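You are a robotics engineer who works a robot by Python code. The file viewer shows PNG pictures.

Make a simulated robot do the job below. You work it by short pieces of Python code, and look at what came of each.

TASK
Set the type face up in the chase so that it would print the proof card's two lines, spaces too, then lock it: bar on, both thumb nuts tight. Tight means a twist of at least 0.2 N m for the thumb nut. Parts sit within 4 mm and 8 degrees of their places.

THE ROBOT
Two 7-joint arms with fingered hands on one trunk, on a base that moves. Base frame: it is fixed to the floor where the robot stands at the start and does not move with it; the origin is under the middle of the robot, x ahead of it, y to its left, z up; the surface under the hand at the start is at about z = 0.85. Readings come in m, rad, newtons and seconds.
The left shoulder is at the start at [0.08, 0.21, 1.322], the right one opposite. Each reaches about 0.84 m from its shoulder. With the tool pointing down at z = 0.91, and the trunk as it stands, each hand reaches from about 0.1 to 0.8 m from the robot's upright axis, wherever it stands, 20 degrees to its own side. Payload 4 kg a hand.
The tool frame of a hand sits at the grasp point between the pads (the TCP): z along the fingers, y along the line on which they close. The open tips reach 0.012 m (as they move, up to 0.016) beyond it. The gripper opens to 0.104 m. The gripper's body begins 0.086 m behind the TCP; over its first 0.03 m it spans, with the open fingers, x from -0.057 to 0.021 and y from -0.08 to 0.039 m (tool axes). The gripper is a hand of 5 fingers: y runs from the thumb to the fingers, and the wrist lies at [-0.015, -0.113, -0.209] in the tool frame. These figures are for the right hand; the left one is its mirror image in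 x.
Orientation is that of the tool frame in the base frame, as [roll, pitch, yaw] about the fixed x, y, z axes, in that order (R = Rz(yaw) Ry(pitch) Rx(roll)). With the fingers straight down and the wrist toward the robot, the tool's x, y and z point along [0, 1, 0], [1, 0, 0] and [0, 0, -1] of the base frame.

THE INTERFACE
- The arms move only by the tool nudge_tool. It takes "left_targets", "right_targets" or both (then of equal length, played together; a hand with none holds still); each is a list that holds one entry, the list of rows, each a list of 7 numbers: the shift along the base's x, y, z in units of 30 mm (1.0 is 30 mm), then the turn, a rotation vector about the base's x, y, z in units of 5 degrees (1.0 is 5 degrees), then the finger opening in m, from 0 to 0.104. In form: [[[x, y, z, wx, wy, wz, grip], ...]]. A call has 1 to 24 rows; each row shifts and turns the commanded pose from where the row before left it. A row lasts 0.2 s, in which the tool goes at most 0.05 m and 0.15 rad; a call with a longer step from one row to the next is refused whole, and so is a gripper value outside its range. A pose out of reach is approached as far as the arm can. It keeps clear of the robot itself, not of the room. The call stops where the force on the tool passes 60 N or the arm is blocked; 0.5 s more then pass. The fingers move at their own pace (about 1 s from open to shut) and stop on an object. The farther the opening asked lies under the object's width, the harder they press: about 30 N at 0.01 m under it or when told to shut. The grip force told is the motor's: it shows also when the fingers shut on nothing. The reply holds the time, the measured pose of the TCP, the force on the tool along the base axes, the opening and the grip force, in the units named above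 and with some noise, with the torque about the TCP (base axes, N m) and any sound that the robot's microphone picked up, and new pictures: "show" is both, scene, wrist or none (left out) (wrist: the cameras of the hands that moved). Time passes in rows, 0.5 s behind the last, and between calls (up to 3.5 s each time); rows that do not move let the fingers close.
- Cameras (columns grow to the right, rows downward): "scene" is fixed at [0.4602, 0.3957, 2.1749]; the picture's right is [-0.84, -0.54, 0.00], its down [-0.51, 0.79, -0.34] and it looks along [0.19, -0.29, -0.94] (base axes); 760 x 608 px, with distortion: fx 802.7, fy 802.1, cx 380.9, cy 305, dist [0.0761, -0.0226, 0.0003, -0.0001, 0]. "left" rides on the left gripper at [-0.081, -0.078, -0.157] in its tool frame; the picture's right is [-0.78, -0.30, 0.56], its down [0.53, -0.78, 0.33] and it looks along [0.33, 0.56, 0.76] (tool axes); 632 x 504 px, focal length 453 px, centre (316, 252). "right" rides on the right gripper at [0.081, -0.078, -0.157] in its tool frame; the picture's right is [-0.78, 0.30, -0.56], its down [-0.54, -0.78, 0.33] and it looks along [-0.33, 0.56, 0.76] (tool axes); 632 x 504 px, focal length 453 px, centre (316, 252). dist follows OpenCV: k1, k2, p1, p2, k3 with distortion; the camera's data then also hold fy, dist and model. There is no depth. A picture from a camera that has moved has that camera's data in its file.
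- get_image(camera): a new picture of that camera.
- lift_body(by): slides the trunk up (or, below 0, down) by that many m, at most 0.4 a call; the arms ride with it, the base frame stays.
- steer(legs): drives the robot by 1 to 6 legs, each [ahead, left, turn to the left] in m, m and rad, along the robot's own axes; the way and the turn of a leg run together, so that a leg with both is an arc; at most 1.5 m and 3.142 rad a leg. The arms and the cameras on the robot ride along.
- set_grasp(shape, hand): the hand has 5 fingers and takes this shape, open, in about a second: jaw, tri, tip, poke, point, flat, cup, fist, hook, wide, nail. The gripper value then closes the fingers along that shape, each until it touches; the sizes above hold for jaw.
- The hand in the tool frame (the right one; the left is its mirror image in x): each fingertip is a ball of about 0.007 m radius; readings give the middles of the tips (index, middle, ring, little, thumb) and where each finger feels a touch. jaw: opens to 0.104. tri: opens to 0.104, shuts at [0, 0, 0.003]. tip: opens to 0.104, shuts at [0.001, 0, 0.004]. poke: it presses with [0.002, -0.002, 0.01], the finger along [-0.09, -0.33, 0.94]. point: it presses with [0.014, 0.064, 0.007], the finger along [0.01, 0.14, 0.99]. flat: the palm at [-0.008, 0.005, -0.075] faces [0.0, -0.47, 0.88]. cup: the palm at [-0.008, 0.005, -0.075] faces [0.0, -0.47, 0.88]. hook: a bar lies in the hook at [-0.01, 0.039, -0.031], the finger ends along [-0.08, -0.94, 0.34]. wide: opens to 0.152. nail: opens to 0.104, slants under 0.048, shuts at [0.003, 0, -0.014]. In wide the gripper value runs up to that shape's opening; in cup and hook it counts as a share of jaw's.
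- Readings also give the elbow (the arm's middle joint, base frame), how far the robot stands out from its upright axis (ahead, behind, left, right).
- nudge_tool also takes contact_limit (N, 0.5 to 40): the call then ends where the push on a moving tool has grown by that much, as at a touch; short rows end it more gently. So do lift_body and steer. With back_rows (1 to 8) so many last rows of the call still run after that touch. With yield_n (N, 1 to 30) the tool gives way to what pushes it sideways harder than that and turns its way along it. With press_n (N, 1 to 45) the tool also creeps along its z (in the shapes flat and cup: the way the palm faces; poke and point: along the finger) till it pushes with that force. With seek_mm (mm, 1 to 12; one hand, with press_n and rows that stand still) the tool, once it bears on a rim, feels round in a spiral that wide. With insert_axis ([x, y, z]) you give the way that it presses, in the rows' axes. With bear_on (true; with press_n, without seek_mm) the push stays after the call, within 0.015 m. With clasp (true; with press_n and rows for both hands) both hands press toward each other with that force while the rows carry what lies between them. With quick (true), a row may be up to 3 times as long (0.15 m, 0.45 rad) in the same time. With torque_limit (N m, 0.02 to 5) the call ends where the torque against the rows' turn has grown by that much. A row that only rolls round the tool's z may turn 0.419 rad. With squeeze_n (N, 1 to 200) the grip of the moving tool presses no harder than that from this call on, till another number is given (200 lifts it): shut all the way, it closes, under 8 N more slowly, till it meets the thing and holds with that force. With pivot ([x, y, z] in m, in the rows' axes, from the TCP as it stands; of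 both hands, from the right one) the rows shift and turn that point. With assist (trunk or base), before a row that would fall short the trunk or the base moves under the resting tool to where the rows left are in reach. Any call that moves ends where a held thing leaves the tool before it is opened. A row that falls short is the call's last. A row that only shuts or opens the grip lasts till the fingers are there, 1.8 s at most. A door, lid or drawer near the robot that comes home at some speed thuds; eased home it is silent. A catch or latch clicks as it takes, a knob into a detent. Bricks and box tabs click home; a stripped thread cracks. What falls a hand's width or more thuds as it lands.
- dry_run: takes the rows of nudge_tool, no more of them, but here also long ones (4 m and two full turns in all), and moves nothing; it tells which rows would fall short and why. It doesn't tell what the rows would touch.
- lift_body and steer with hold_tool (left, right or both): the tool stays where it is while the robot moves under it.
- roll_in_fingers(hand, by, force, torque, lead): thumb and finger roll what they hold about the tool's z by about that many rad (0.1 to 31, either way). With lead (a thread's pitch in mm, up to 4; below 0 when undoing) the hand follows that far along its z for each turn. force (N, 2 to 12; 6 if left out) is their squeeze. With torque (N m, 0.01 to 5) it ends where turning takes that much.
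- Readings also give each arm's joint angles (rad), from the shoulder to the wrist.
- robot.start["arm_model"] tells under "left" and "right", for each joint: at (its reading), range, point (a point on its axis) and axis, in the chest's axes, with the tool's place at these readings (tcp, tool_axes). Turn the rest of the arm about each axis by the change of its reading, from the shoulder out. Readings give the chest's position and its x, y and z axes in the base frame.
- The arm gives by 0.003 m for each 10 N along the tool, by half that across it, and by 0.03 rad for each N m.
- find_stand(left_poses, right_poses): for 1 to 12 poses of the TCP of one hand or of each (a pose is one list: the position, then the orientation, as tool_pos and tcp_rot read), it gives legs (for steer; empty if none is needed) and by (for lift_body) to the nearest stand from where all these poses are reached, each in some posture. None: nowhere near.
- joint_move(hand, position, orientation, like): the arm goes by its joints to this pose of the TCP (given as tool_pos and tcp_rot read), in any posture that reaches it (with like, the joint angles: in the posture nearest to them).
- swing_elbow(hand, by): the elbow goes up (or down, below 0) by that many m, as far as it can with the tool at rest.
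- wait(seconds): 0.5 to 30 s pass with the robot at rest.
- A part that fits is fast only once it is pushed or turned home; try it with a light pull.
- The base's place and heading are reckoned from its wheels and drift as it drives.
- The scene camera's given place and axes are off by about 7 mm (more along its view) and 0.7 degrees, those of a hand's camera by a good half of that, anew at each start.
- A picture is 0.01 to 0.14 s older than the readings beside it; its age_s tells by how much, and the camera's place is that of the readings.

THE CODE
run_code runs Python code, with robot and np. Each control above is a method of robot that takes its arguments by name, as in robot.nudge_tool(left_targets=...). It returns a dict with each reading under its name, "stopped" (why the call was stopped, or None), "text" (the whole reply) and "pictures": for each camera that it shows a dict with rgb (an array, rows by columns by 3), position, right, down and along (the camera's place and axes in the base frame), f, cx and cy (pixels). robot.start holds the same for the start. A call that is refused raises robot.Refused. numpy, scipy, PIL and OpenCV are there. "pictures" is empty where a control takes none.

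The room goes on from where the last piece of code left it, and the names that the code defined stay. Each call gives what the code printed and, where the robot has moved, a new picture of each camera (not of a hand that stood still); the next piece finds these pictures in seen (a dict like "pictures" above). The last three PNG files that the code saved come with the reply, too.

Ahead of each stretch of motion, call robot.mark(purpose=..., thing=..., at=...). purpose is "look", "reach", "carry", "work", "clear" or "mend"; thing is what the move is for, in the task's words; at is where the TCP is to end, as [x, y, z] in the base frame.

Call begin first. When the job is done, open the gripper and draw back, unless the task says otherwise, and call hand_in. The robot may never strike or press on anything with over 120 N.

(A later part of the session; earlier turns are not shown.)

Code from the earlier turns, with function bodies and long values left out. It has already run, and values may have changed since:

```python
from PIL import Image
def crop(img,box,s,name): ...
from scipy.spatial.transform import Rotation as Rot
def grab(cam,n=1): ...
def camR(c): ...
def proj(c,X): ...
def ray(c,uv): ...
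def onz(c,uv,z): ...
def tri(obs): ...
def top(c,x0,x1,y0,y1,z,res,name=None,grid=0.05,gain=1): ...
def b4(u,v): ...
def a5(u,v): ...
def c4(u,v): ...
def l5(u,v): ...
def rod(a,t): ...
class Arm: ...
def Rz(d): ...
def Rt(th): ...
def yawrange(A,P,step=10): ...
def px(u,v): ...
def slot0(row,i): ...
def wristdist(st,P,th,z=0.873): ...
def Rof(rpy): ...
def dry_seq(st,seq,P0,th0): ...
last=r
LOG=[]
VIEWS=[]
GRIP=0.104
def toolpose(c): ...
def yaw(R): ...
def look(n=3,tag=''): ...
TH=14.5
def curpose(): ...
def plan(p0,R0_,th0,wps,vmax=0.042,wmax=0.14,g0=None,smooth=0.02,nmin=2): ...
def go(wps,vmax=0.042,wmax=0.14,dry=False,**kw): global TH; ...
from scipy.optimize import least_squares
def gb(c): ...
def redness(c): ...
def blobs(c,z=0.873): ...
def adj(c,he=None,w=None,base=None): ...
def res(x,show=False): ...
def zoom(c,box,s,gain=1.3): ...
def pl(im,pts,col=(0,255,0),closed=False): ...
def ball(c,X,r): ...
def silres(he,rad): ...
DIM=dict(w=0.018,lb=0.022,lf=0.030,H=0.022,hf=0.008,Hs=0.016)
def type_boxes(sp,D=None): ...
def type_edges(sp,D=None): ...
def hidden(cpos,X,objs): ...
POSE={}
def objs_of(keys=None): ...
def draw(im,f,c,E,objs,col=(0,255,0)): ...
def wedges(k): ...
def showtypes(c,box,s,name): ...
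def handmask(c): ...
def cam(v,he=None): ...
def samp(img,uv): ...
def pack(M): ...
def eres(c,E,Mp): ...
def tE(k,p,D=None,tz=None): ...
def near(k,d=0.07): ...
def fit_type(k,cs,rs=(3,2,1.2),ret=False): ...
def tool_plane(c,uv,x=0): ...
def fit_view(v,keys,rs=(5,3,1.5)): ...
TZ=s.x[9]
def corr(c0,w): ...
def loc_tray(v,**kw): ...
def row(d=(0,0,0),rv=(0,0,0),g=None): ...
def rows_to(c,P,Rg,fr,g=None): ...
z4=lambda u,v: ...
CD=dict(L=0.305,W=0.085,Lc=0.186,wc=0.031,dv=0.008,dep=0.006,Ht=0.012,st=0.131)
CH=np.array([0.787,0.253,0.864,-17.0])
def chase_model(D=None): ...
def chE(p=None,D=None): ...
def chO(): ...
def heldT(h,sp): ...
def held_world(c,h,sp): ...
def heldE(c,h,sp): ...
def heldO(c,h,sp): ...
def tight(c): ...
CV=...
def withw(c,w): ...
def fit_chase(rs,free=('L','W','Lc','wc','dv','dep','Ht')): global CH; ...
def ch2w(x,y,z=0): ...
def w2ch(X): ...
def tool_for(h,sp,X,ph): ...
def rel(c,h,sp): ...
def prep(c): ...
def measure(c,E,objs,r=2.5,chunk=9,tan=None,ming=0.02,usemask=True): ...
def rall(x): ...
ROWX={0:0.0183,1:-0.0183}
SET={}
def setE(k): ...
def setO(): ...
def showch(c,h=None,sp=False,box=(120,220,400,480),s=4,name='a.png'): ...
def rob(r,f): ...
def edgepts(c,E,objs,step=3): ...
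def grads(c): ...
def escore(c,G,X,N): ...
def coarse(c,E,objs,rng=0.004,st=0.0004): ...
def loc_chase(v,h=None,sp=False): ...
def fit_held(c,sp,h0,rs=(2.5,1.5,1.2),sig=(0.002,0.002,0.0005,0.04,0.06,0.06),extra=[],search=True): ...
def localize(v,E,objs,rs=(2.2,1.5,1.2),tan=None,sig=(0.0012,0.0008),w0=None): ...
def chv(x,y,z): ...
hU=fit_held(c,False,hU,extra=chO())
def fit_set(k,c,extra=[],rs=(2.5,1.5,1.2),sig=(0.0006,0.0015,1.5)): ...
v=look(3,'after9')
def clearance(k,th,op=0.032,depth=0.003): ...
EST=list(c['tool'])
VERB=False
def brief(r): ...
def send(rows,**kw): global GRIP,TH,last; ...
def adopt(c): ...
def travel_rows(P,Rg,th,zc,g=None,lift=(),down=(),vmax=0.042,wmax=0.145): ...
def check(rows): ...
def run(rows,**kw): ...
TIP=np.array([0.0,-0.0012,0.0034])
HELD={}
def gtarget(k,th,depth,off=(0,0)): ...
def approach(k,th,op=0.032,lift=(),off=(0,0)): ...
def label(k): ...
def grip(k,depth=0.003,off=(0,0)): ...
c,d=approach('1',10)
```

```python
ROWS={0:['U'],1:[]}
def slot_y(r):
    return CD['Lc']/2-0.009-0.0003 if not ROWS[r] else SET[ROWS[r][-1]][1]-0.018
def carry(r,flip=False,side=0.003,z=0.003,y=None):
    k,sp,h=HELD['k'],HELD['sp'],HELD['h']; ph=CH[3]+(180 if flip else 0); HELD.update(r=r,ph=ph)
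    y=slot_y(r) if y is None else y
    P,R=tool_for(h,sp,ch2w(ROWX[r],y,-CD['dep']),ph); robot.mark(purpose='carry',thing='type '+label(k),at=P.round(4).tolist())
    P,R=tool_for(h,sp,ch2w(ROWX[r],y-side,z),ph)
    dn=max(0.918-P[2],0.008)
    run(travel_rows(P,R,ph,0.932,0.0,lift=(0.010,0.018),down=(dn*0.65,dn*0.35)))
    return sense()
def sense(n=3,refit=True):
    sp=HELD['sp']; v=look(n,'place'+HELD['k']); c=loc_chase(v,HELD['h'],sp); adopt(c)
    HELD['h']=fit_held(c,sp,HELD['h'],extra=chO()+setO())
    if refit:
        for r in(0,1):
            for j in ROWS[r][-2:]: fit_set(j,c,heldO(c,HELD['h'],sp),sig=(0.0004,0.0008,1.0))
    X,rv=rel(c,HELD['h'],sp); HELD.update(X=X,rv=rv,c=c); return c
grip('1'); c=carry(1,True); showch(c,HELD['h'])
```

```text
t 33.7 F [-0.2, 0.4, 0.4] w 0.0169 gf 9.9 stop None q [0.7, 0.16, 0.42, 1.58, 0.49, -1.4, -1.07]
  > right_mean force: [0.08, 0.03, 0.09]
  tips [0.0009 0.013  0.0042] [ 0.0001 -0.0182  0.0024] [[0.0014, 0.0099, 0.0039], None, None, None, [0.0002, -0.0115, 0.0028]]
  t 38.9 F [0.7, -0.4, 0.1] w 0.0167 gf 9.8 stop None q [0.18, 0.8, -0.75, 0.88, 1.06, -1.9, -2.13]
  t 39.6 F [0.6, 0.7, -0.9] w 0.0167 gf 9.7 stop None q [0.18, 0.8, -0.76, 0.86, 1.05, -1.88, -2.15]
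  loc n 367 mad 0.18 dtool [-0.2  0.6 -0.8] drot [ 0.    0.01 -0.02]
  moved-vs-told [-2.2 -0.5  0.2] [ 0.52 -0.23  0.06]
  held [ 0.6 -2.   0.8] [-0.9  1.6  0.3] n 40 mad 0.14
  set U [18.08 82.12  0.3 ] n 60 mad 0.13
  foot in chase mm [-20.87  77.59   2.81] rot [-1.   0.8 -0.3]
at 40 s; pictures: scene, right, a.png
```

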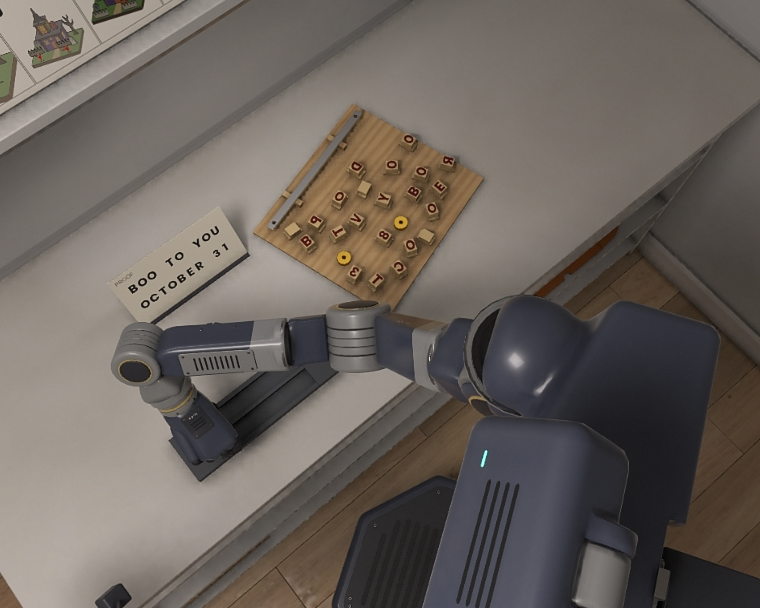

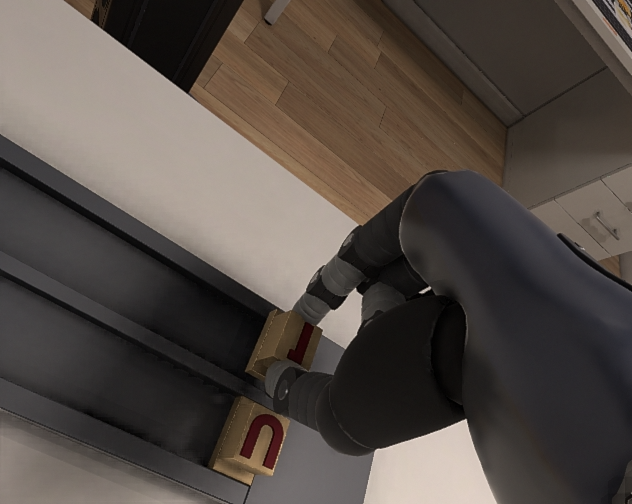

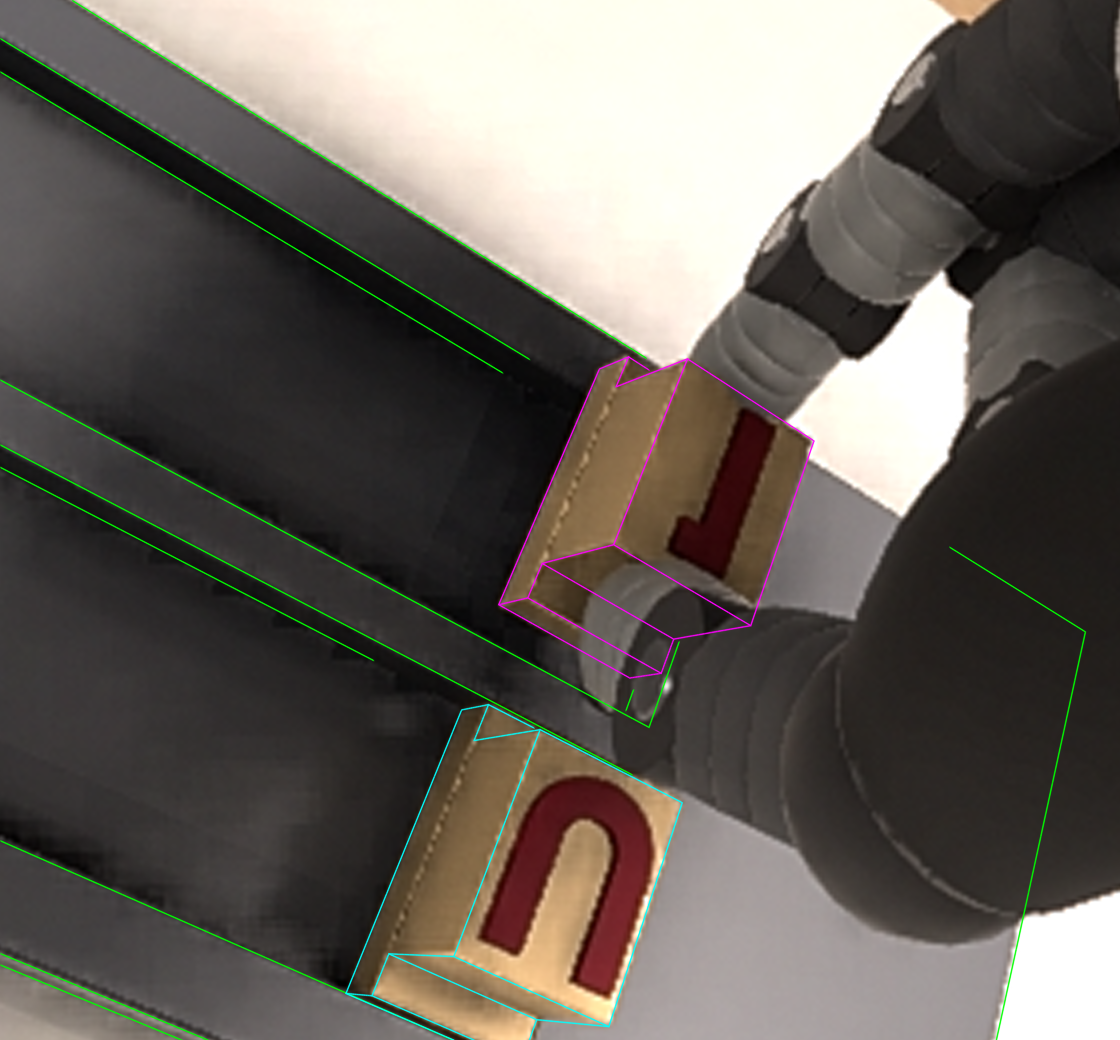

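```python
cF=c
for i in(8,10): CV[i]=[cam(VIEWS[i]),loc_chase(VIEWS[i],hU if i==8 else None)['w'],(0.001,0.0006),setO()+(heldO(cam(VIEWS[i]),hU,False) if i==8 else [])]
CV[cF['i']]=[cam(VIEWS[cF['i']]),cF['w'].copy(),(0.0015,0.0006),setO()+heldO(cF,HELD['h'],False)]
for i in(1,2,6,7): CV[i][2]=(0.0012,0.0006)
def fit_chase(rs,free=('L','W','Lc','wc','dv','dep','Ht')):
    global CH
    for r in rs:
        Ms={}
        for k,(c,w,sg,ex) in CV.items():
            M=measure(withw(c,w),chE(),chO()+ex,r,chunk=14,ming=0.04)
            if len(M)>3: Ms[k]=pack(M)
        ks=list(Ms); nf=len(free); d0=np.array([CD[k] for k in free])
        def f(x):
            D=dict(CD); D.update(zip(free,x[4:4+nf])); E=chE(x[:4],D); ws=x[4+nf:].reshape(-1,6)
            return np.concatenate([np.r_[rob(eres(adj(CV[k][0],None,w),E,Ms[k])/0.4,r/1.2),w[:3]/CV[k][2][0],w[3:]/CV[k][2][1]] for k,w in zip(ks,ws)]+[(x[4:4+nf]-d0)/0.003])
        s=least_squares(f,np.r_[CH,d0,np.ravel([CV[k][1] for k in ks])],x_scale=np.r_[1e-3,1e-3,1e-3,0.3,[1e-3]*(nf+6*len(ks))],max_nfev=25)
        CH=s.x[:4].copy(); CD.update(zip(free,s.x[4:4+nf]))
        for k,w in zip(ks,s.x[4+nf:].reshape(-1,6)): CV[k][1]=w
        print(r,CH.round(4),{k:round(float(x)*1000,2) for k,x in CD.items()},round(np.median(np.abs(s.fun))*0.4,2))
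    print({k:(CV[k][1]*1000).round(1).tolist() for k in ks})
CH_old=CH.copy(); CD_old=dict(CD)
fit_chase((1.5,1.5,1.2),free=('W','Lc','wc','dv','dep','Ht'))
c=corr(cam(VIEWS[cF['i']]),CV[cF['i']][1]); rel(c,HELD['h'],False)
im,f=zoom(c,(0,130,340,504),4,2.6); Image.fromarray(im).save('b.png'); draw(im,f,c,chE(),chO()+setO()); Image.fromarray(im).save('a.png')
```

```text
loc n 129 mad 0.1 dtool [-1.1  1.4 -0.7] drot [-0.    0.01  0.03]
  loc n 156 mad 0.1 dtool [0.5 0.1 0.1] drot [-0.01 -0.    0.03]
1.5 [  0.783    0.2488   0.8658 -17.5644] {'L': 300.2, 'W': 83.75, 'Lc': 183.63, 'wc': 31.01, 'dv': 5.6, 'dep': 7.19, 'Ht': 13.06, 'st': 131.0} 0.11
1.5 [  0.783    0.2487   0.8658 -17.5667] {'L': 300.2, 'W': 83.74, 'Lc': 183.55, 'wc': 31.01, 'dv': 5.61, 'dep': 7.19, 'Ht': 13.05, 'st': 131.0} 0.11
1.2 [  0.783    0.2487   0.8659 -17.5657] {'L': 300.2, 'W': 83.77, 'Lc': 183.45, 'wc': 31.03, 'dv': 5.61, 'dep': 7.21, 'Ht': 13.06, 'st': 131.0} 0.11
{'S': [-0.4, 0.4, -0.4, 0.3, -0.5, -1.0], 'L': [-0.3, -1.9, -0.3, 1.6, 3.2, 2.4], 1: [0.5, 0.1, -0.4, -0.0, -0.1, -0.0], 2: [-0.6, -0.3, -0.2, 0.0, 0.0, -0.0], 6: [2.2, -0.8, 0.2, 0.1, 0.1, -0.2], 7: [-0.3, -0.5, 0.5, 0.0, 0.0, -0.1], 8: [-1.3, 0.9, -0.3, -0.1, 0.2, 0.6], 10: [0.2, -0.3, 0.5, -0.2, 0.0, 0.5], 12: [-0.4, 1.1, -0.4, -0.1, 0.2, -0.8]}
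  foot in chase mm [-20.99  78.45   2.32] rot [-1.1  0.8 -0.3]
at 40 s; pictures: b.png, a.png
```

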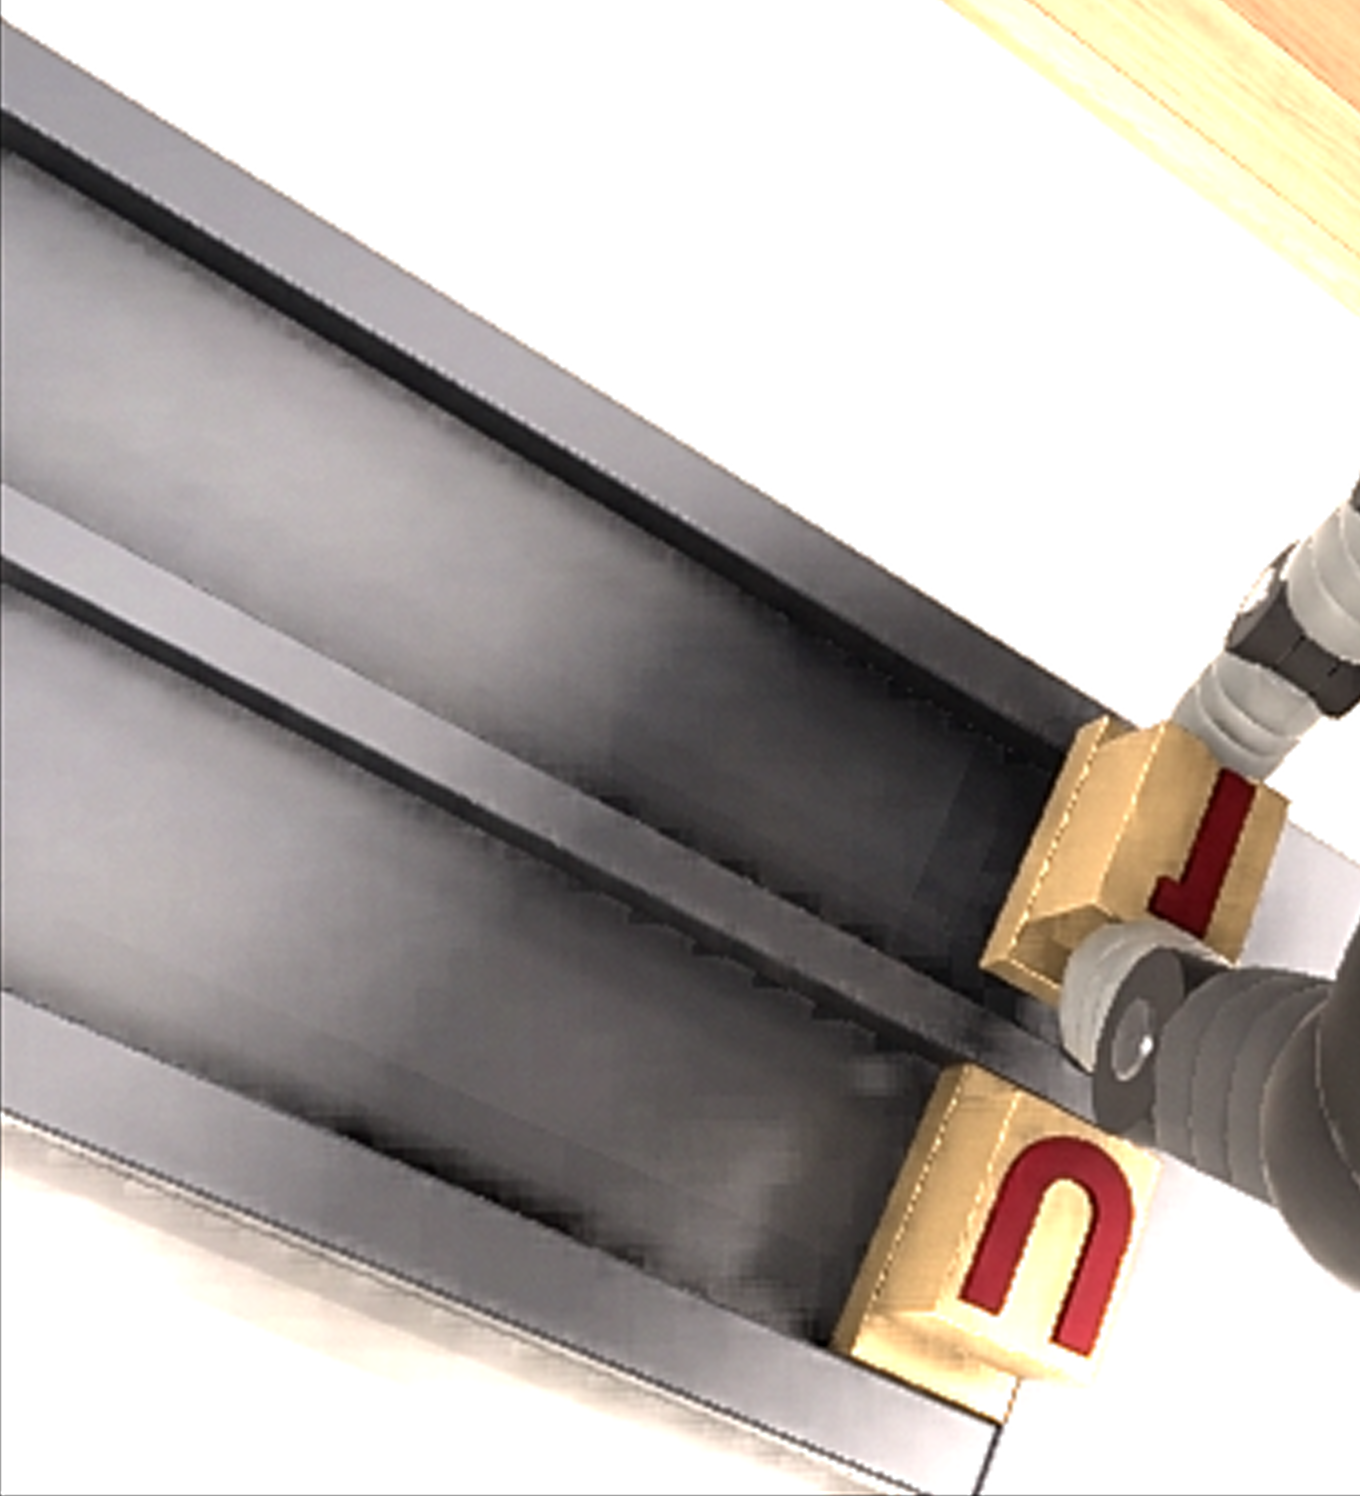

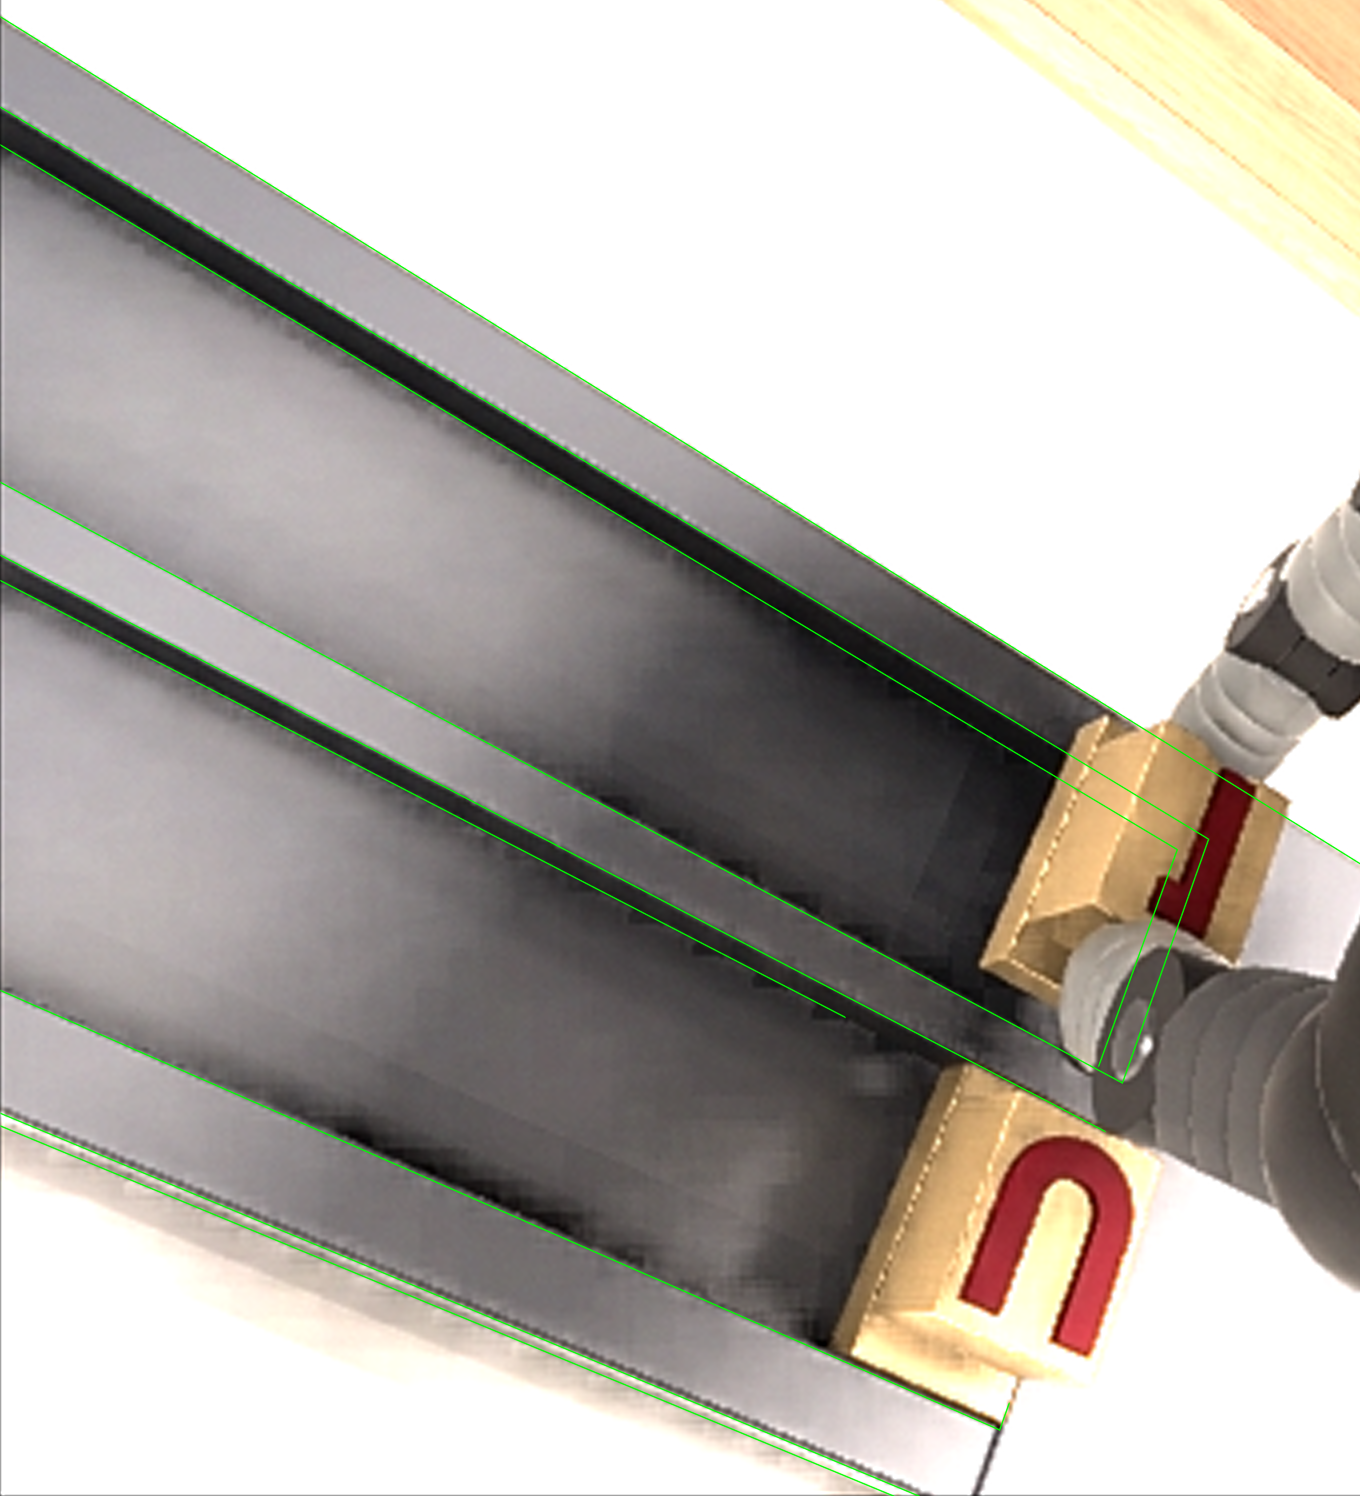

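```python
CD.update(Lc=0.1834); ROWX={0:0.0183,1:-0.0183}
for i in(10,12):
    c=loc_chase(VIEWS[i],HELD['h'] if i==12 else None); fit_set('U',c,heldO(c,HELD['h'],False) if i==12 else [])
adopt(c); HELD['X'],HELD['rv']=rel(c,HELD['h'],False)
def align(y,z,fr=[(1,0.7),(0,0.3)]):
    P,R=tool_for(HELD['h'],HELD['sp'],ch2w(ROWX[HELD['r']],y,z),HELD['ph'])
    return rows_to({'tool':EST},P,R,fr)
send(align(0.0805,0.0012)); c=sense()
```

```text
loc n 158 mad 0.08 dtool [ 0.3 -0.3  0.5] drot [-0.01 -0.    0.02]
  set U [18.5  82.16  0.32] n 33 mad 0.08
  loc n 364 mad 0.13 dtool [-0.5  0.5 -0.4] drot [-0.    0.01 -0.03]
  set U [17.97 82.13  0.44] n 59 mad 0.16
  moved-vs-told [-0.4 -0.2  0.4] [-0.01  0.   -0.01]
  foot in chase mm [-21.    77.76   2.35] rot [-1.1  0.8 -0.3]
  t 40.2 F [-1.3, 0.3, 0.0] w 0.0165 gf 9.9 stop None q [0.18, 0.8, -0.76, 0.86, 1.04, -1.86, -2.16]
  loc n 381 mad 0.12 dtool [-1.2  0.7  0.7] drot [-0.01  0.02 -0.07]
  moved-vs-told [-0.  -0.  -0.3] [-0.12  0.03  0.09]
  held [ 0.2 -1.8  1.1] [-0.5  1.6 -0.8] n 40 mad 0.15
  set U [17.98 82.18 -0.04] n 55 mad 0.1
  foot in chase mm [-18.42  80.89   0.69] rot [-0.1 -0.4  1.2]
at 40 s; pictures: scene, right
```

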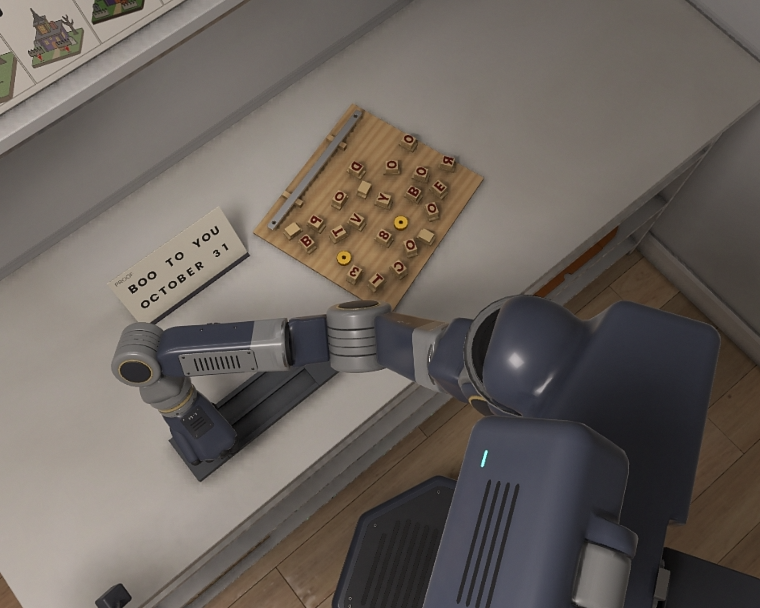

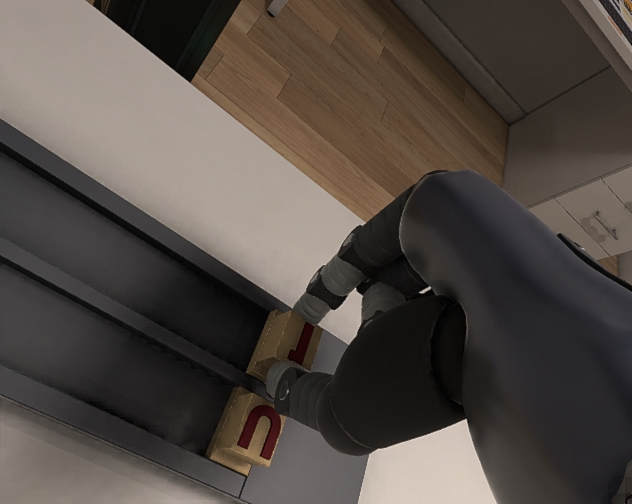

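```python
def lower(zrel=-0.0055):
    X=HELD['X']; dz=(zrel-X[2])*1000; n=max(2,int(np.ceil(abs(dz)/3.5)))
    r=send([row(chv(0,0,dz/n)) for i in range(n)],contact_limit=4)
    return not r['stopped']
def slide_release(over=0.0004,op=0.024,y=None,seat=0):
    k,r=HELD['k'],HELD['r']; y=slot_y(r) if y is None else y
    Rb,tb=heldT(HELD['h'],HELD['sp']); X=w2ch(EST[0]+EST[1]@tb); dy=(y+over-X[1])*1000
    rows=[row(chv(0,dy,0)),row(chv(0,0,-seat*1000)),row(g=op)]
    send(rows)
    robot.mark(purpose='clear',thing='type '+label(k),at=(EST[0]+[0,0,0.026]).round(4).tolist())
    send([row(chv(0,0,8)),row(chv(0,0,18),g=0.032)])
    SET[k]=np.array([ROWX[r],y,0.0]); ROWS[r].append(k); HELD['k']=None
    v=look(2,'after'+k); c=loc_chase(v); adopt(c)
    for j in ROWS[r][-3:][::-1]+ROWS[1-r][-1:]: fit_set(j,c)
    return c
send([row((0,0,0),(0,0,np.radians(-0.6)))]) if False else None
X=HELD['X']; dz=(-0.0055-X[2])*1000
r=send([row(chv(0,-0.3,0),(0,0,np.radians(-0.6))),row(chv(0,0,dz/2)),row(chv(0,0,dz/2))],contact_limit=4)
if not r['stopped']:
    c=sense(2,False); showch(c,HELD['h'],name='b.png')
    if HELD['X'][2]<-0.004: c=slide_release(over=0.0); showch(c)
```

```text
t 41.2 F [-0.1, 0.8, -0.6] w 0.0164 gf 10.3 stop None q [0.18, 0.79, -0.76, 0.85, 1.04, -1.85, -2.17]
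  loc n 381 mad 0.11 dtool [-0.9  1.  -0.2] drot [-0.    0.01 -0.07]
  moved-vs-told [-0.2  0.1 -0.2] [-0.03  0.11  0.07]
  held [ 0.1 -1.7  1.2] [-1.5  1.7 -1. ] n 35 mad 0.07
  foot in chase mm [-19.16  80.65  -5.75] rot [-0.3  0.6  0.9]
  t 42.8 F [-2.0, 0.9, 1.0] w 0.0228 gf 0.1 stop None q [0.17, 0.8, -0.76, 0.84, 1.04, -1.85, -2.16]
  > right_mean force: [-0.81, 0.32, 0.45]
  t 43.7 F [-0.2, 1.1, -0.2] w 0.0318 gf 0.0 stop None q [0.19, 0.81, -0.74, 0.92, 1.05, -1.91, -2.12]
  loc n 387 mad 0.2 dtool [-1.9  1.5  0.3] drot [-0.    0.02 -0.05]
  moved-vs-told [ 0.7 -1.1  1.3] [ 0.05 -0.06 -0.07]
  set 1 [-18.57  82.26   0.19] n 44 mad 0.13
  set U [17.81 83.27 -2.58] n 37 mad 0.19
at 44 s; pictures: scene, right, b.png, a.png
```

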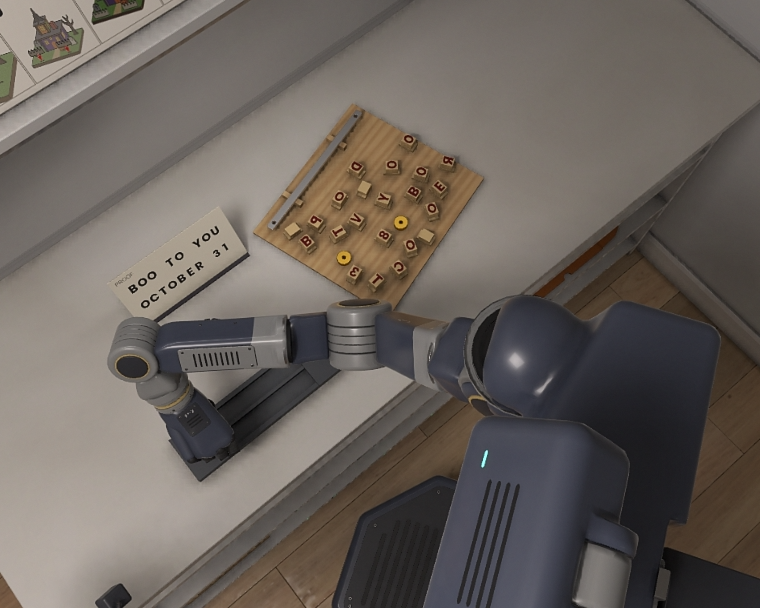

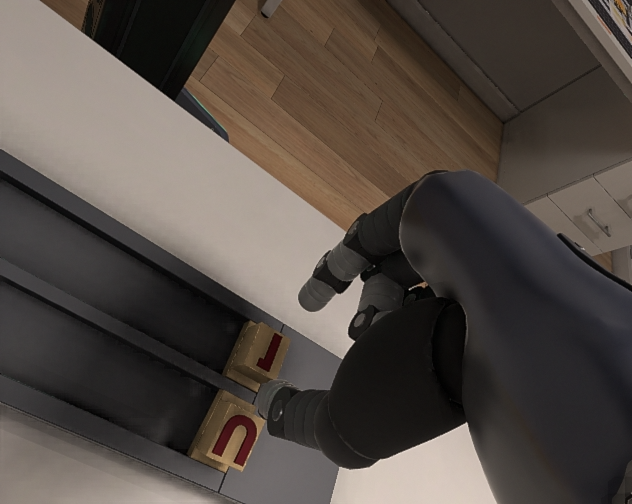

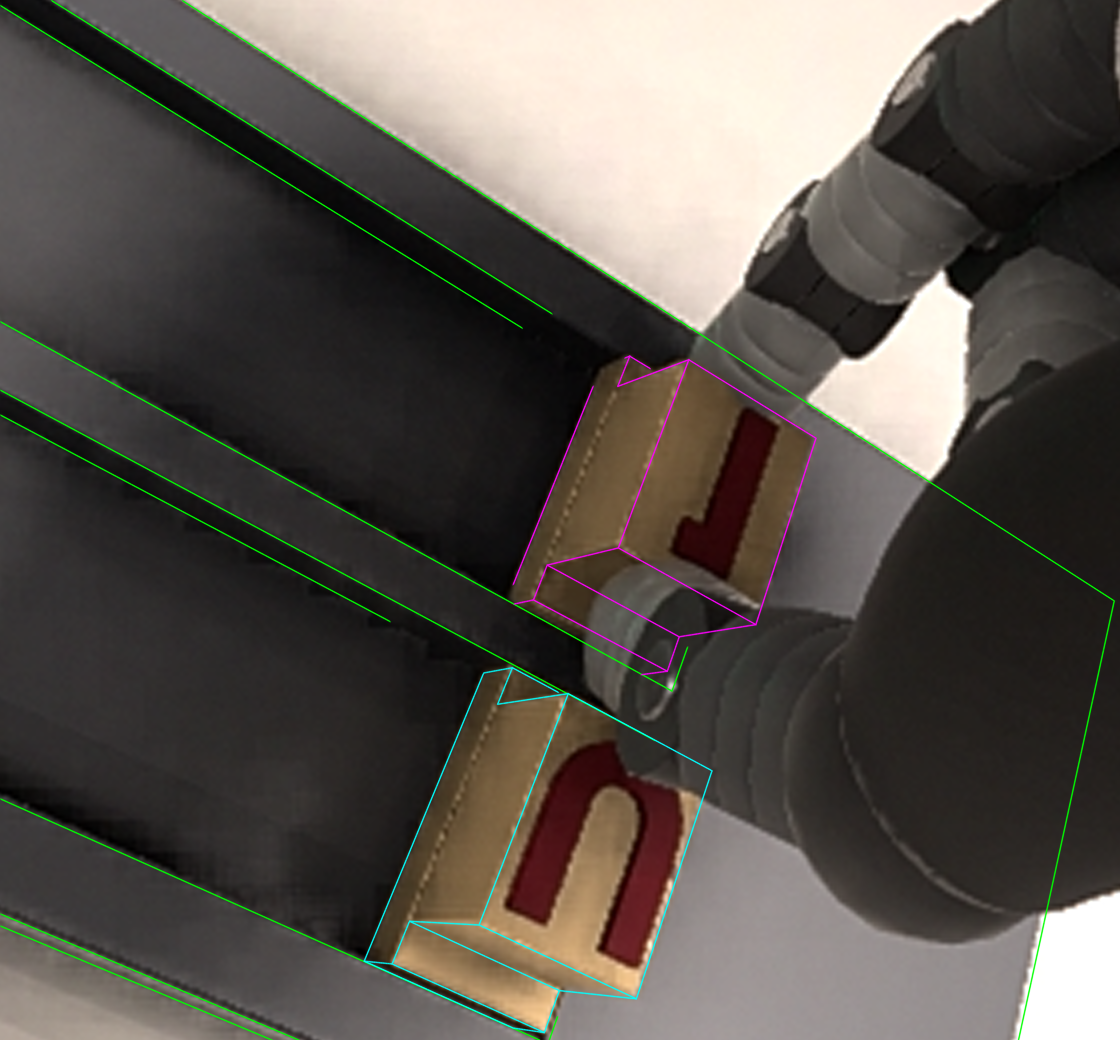

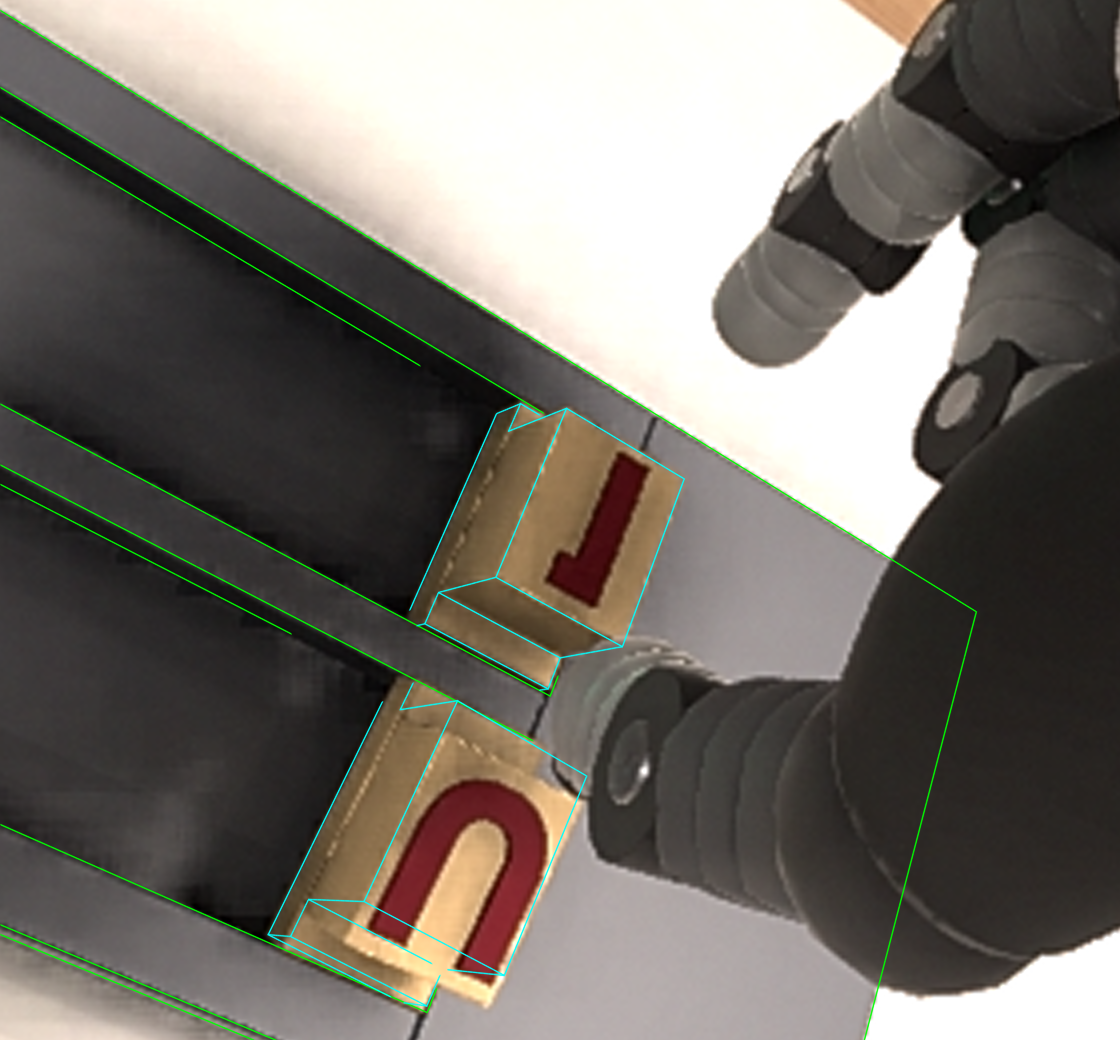

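```python
def fit_free(k,c,x0,rs=(4,2.5,1.5),others=None):
    sp=k.startswith('sp'); c=tight(c)
    def T(x): return Rz(CH[3])@Rot.from_rotvec(x[3:]).as_matrix(),ch2w(*x[:3])
    def E(x): R,t=T(x); return type_edges(sp)@R.T+t
    x=np.array(x0,float); oth=[o for j,o in zip(SET,setO()) if j!=k]
    for r in rs:
        ob=chO()+oth+[(*T(x),type_boxes(sp))]; M=pack(measure(c,E(x),ob,r,chunk=7,tan=0.22,ming=0.03))
        s=least_squares(lambda y:np.r_[rob(eres(c,E(y),M)/0.35,r/1.4),(y-x0)/np.array([.001,.001,.001,.05,.1,.03])],x,x_scale=[1e-3]*3+[.05]*3); x=s.x
    print(k,(x[:3]*1000).round(1),np.degrees(x[3:]).round(1),len(M[0]),np.median(np.abs(s.fun[:-6]))*0.35); return x,E(x),ob
SET['U']=np.array([0.0183,0.0822,0]); keep=SET.pop('U'); c=loc_chase(VIEWS[-1]); adopt(c); SET['U']=keep
a=np.radians(11); x,E,ob=fit_free('U',c,np.array([0.0336-0.015*np.cos(a)-0.001,0.0822,-0.0072+0.015*np.sin(a),0,a,0]))
im,f=zoom(c,(170,300,310,490),7,1.8); draw(im,f,c,E,ob); Image.fromarray(im).save('a.png'); xU=x
print(w2ch(EST[0]),last['right_fingertips'])
```

```text
loc n 371 mad 0.2 dtool [-1.9  1.5  0.3] drot [-0.    0.01 -0.04]
  moved-vs-told [-0. -0.  0.] [-0.   -0.01  0.01]
U [17.8 82.1 -3.7] [ 0.7 10.6  0.3] 49 0.10568014940528238
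[-0.01960408  0.08167509  0.04453626] [[0.0015, 0.0216, 0.0038], [-0.0092, -0.0022, -0.0516], [-0.0242, -0.0076, -0.0586], [-0.0372, -0.0077, -0.066], [-0.0014, -0.0242, 0.0028]]
at 44 s; pictures: a.png
```

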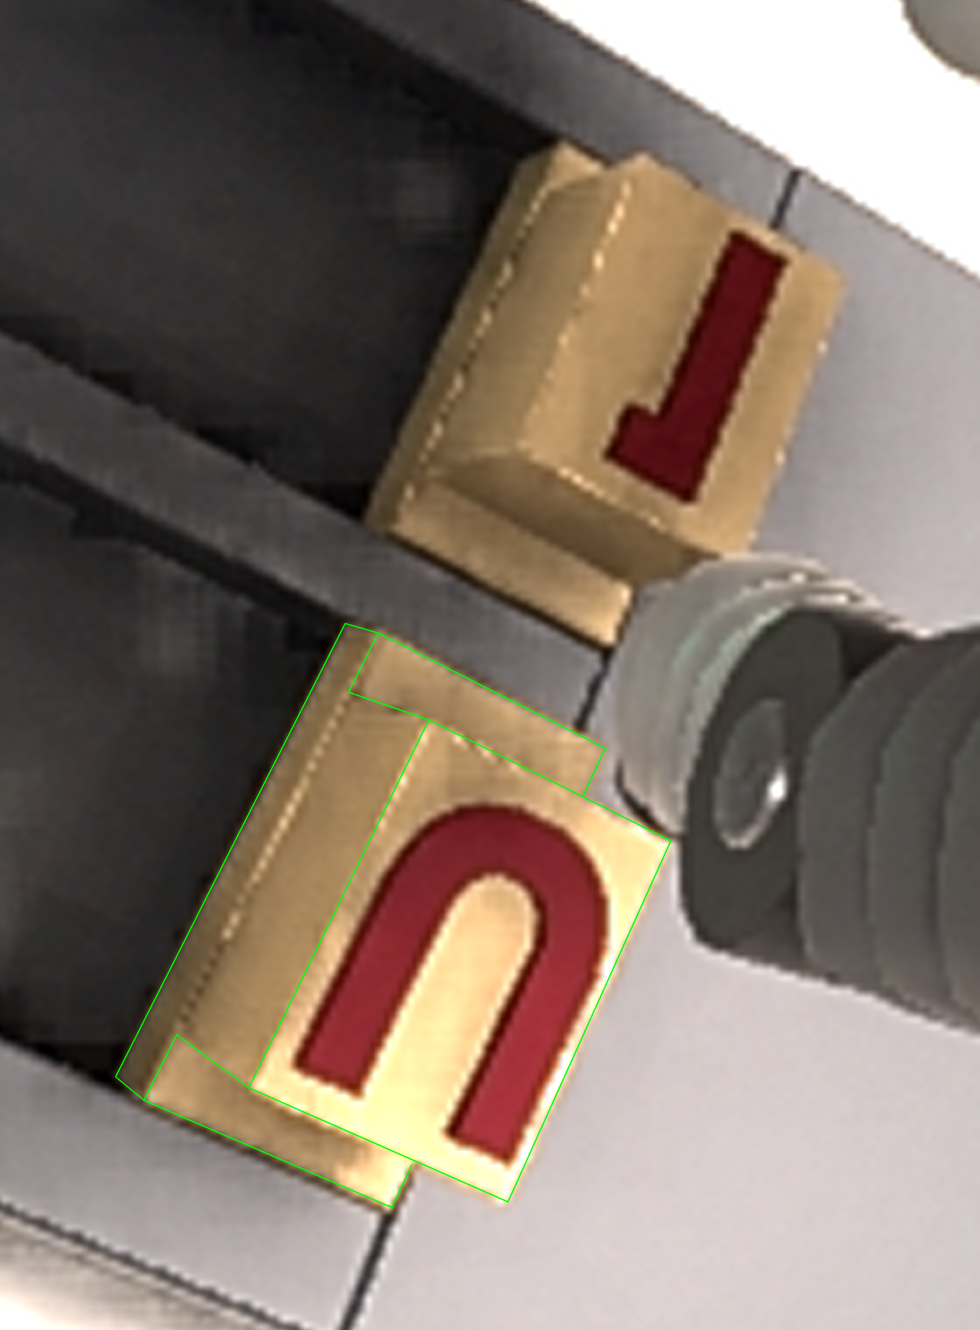

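```python
thumb=np.array([-0.0005,-0.0292,0.003])
def at_tip(tip,X): return X-EST[1]@tip
P1=at_tip(thumb,ch2w(0.0165,0.0822,0.032)); P2=at_tip(thumb,ch2w(0.0125,0.0822,0.0205))
robot.mark(purpose='mend',thing='type U',at=P2.round(4).tolist())
d=P1-EST[0]; send([row(d*[0.6,0.6,0.2],g=0.042),row(d*[0.4,0.4,0.8],g=0.042)])
print(last['right_fingertips'])
d=P2-EST[0]; VERB=True
send([row(d*[0.1,0.1,0.3]),row(d*[0.3,0.3,0.25]),row(d*[0.3,0.3,0.25]),row(d*[0.3,0.3,0.2])],contact_limit=5)
VERB=False
v=look(3,'pressU'); c=loc_chase(v); adopt(c); showch(c,box=(150,250,400,504))
```

```text
t 44.6 F [0.2, -0.2, 0.1] w 0.0402 gf 0.0 stop None q [0.18, 0.82, -0.74, 0.85, 1.05, -1.88, -2.15]
[[0.0016, 0.0279, 0.0047], [-0.0091, -0.0044, -0.0465], [-0.0251, -0.007, -0.0565], [-0.0367, -0.0082, -0.0624], [0.0002, -0.0285, 0.0029]]
  t 46.0 F [-0.2, 0.8, 1.5] w 0.0402 gf 0.1 stop stopped in row 4 (right hand): the force on the tool changed by as much as was asked; the commanded pose now lies on the row's line, as far along as the tool got q [0.17, 0.81, -0.74, 0.85, 1.04, -1.87, -2.16]
  > right_touch: [-, -, -, -, [0.0037, -0.0318, 0.0116]]
  > stopped in row 4 (right hand): the force on the tool changed by as much as was asked; the commanded pose now lies on the row's line, as far along as the tool got
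  (estimate reset) [ 3.6 -1.2  5.1]
  loc n 425 mad 0.11 dtool [-1.4  0.6 -0.6] drot [-0.01  0.02 -0.04]
  moved-vs-told [-1.5  1.6 -0.7] [ 0.04  0.09 -0.01]
at 46 s; pictures: scene, right, a.png
```

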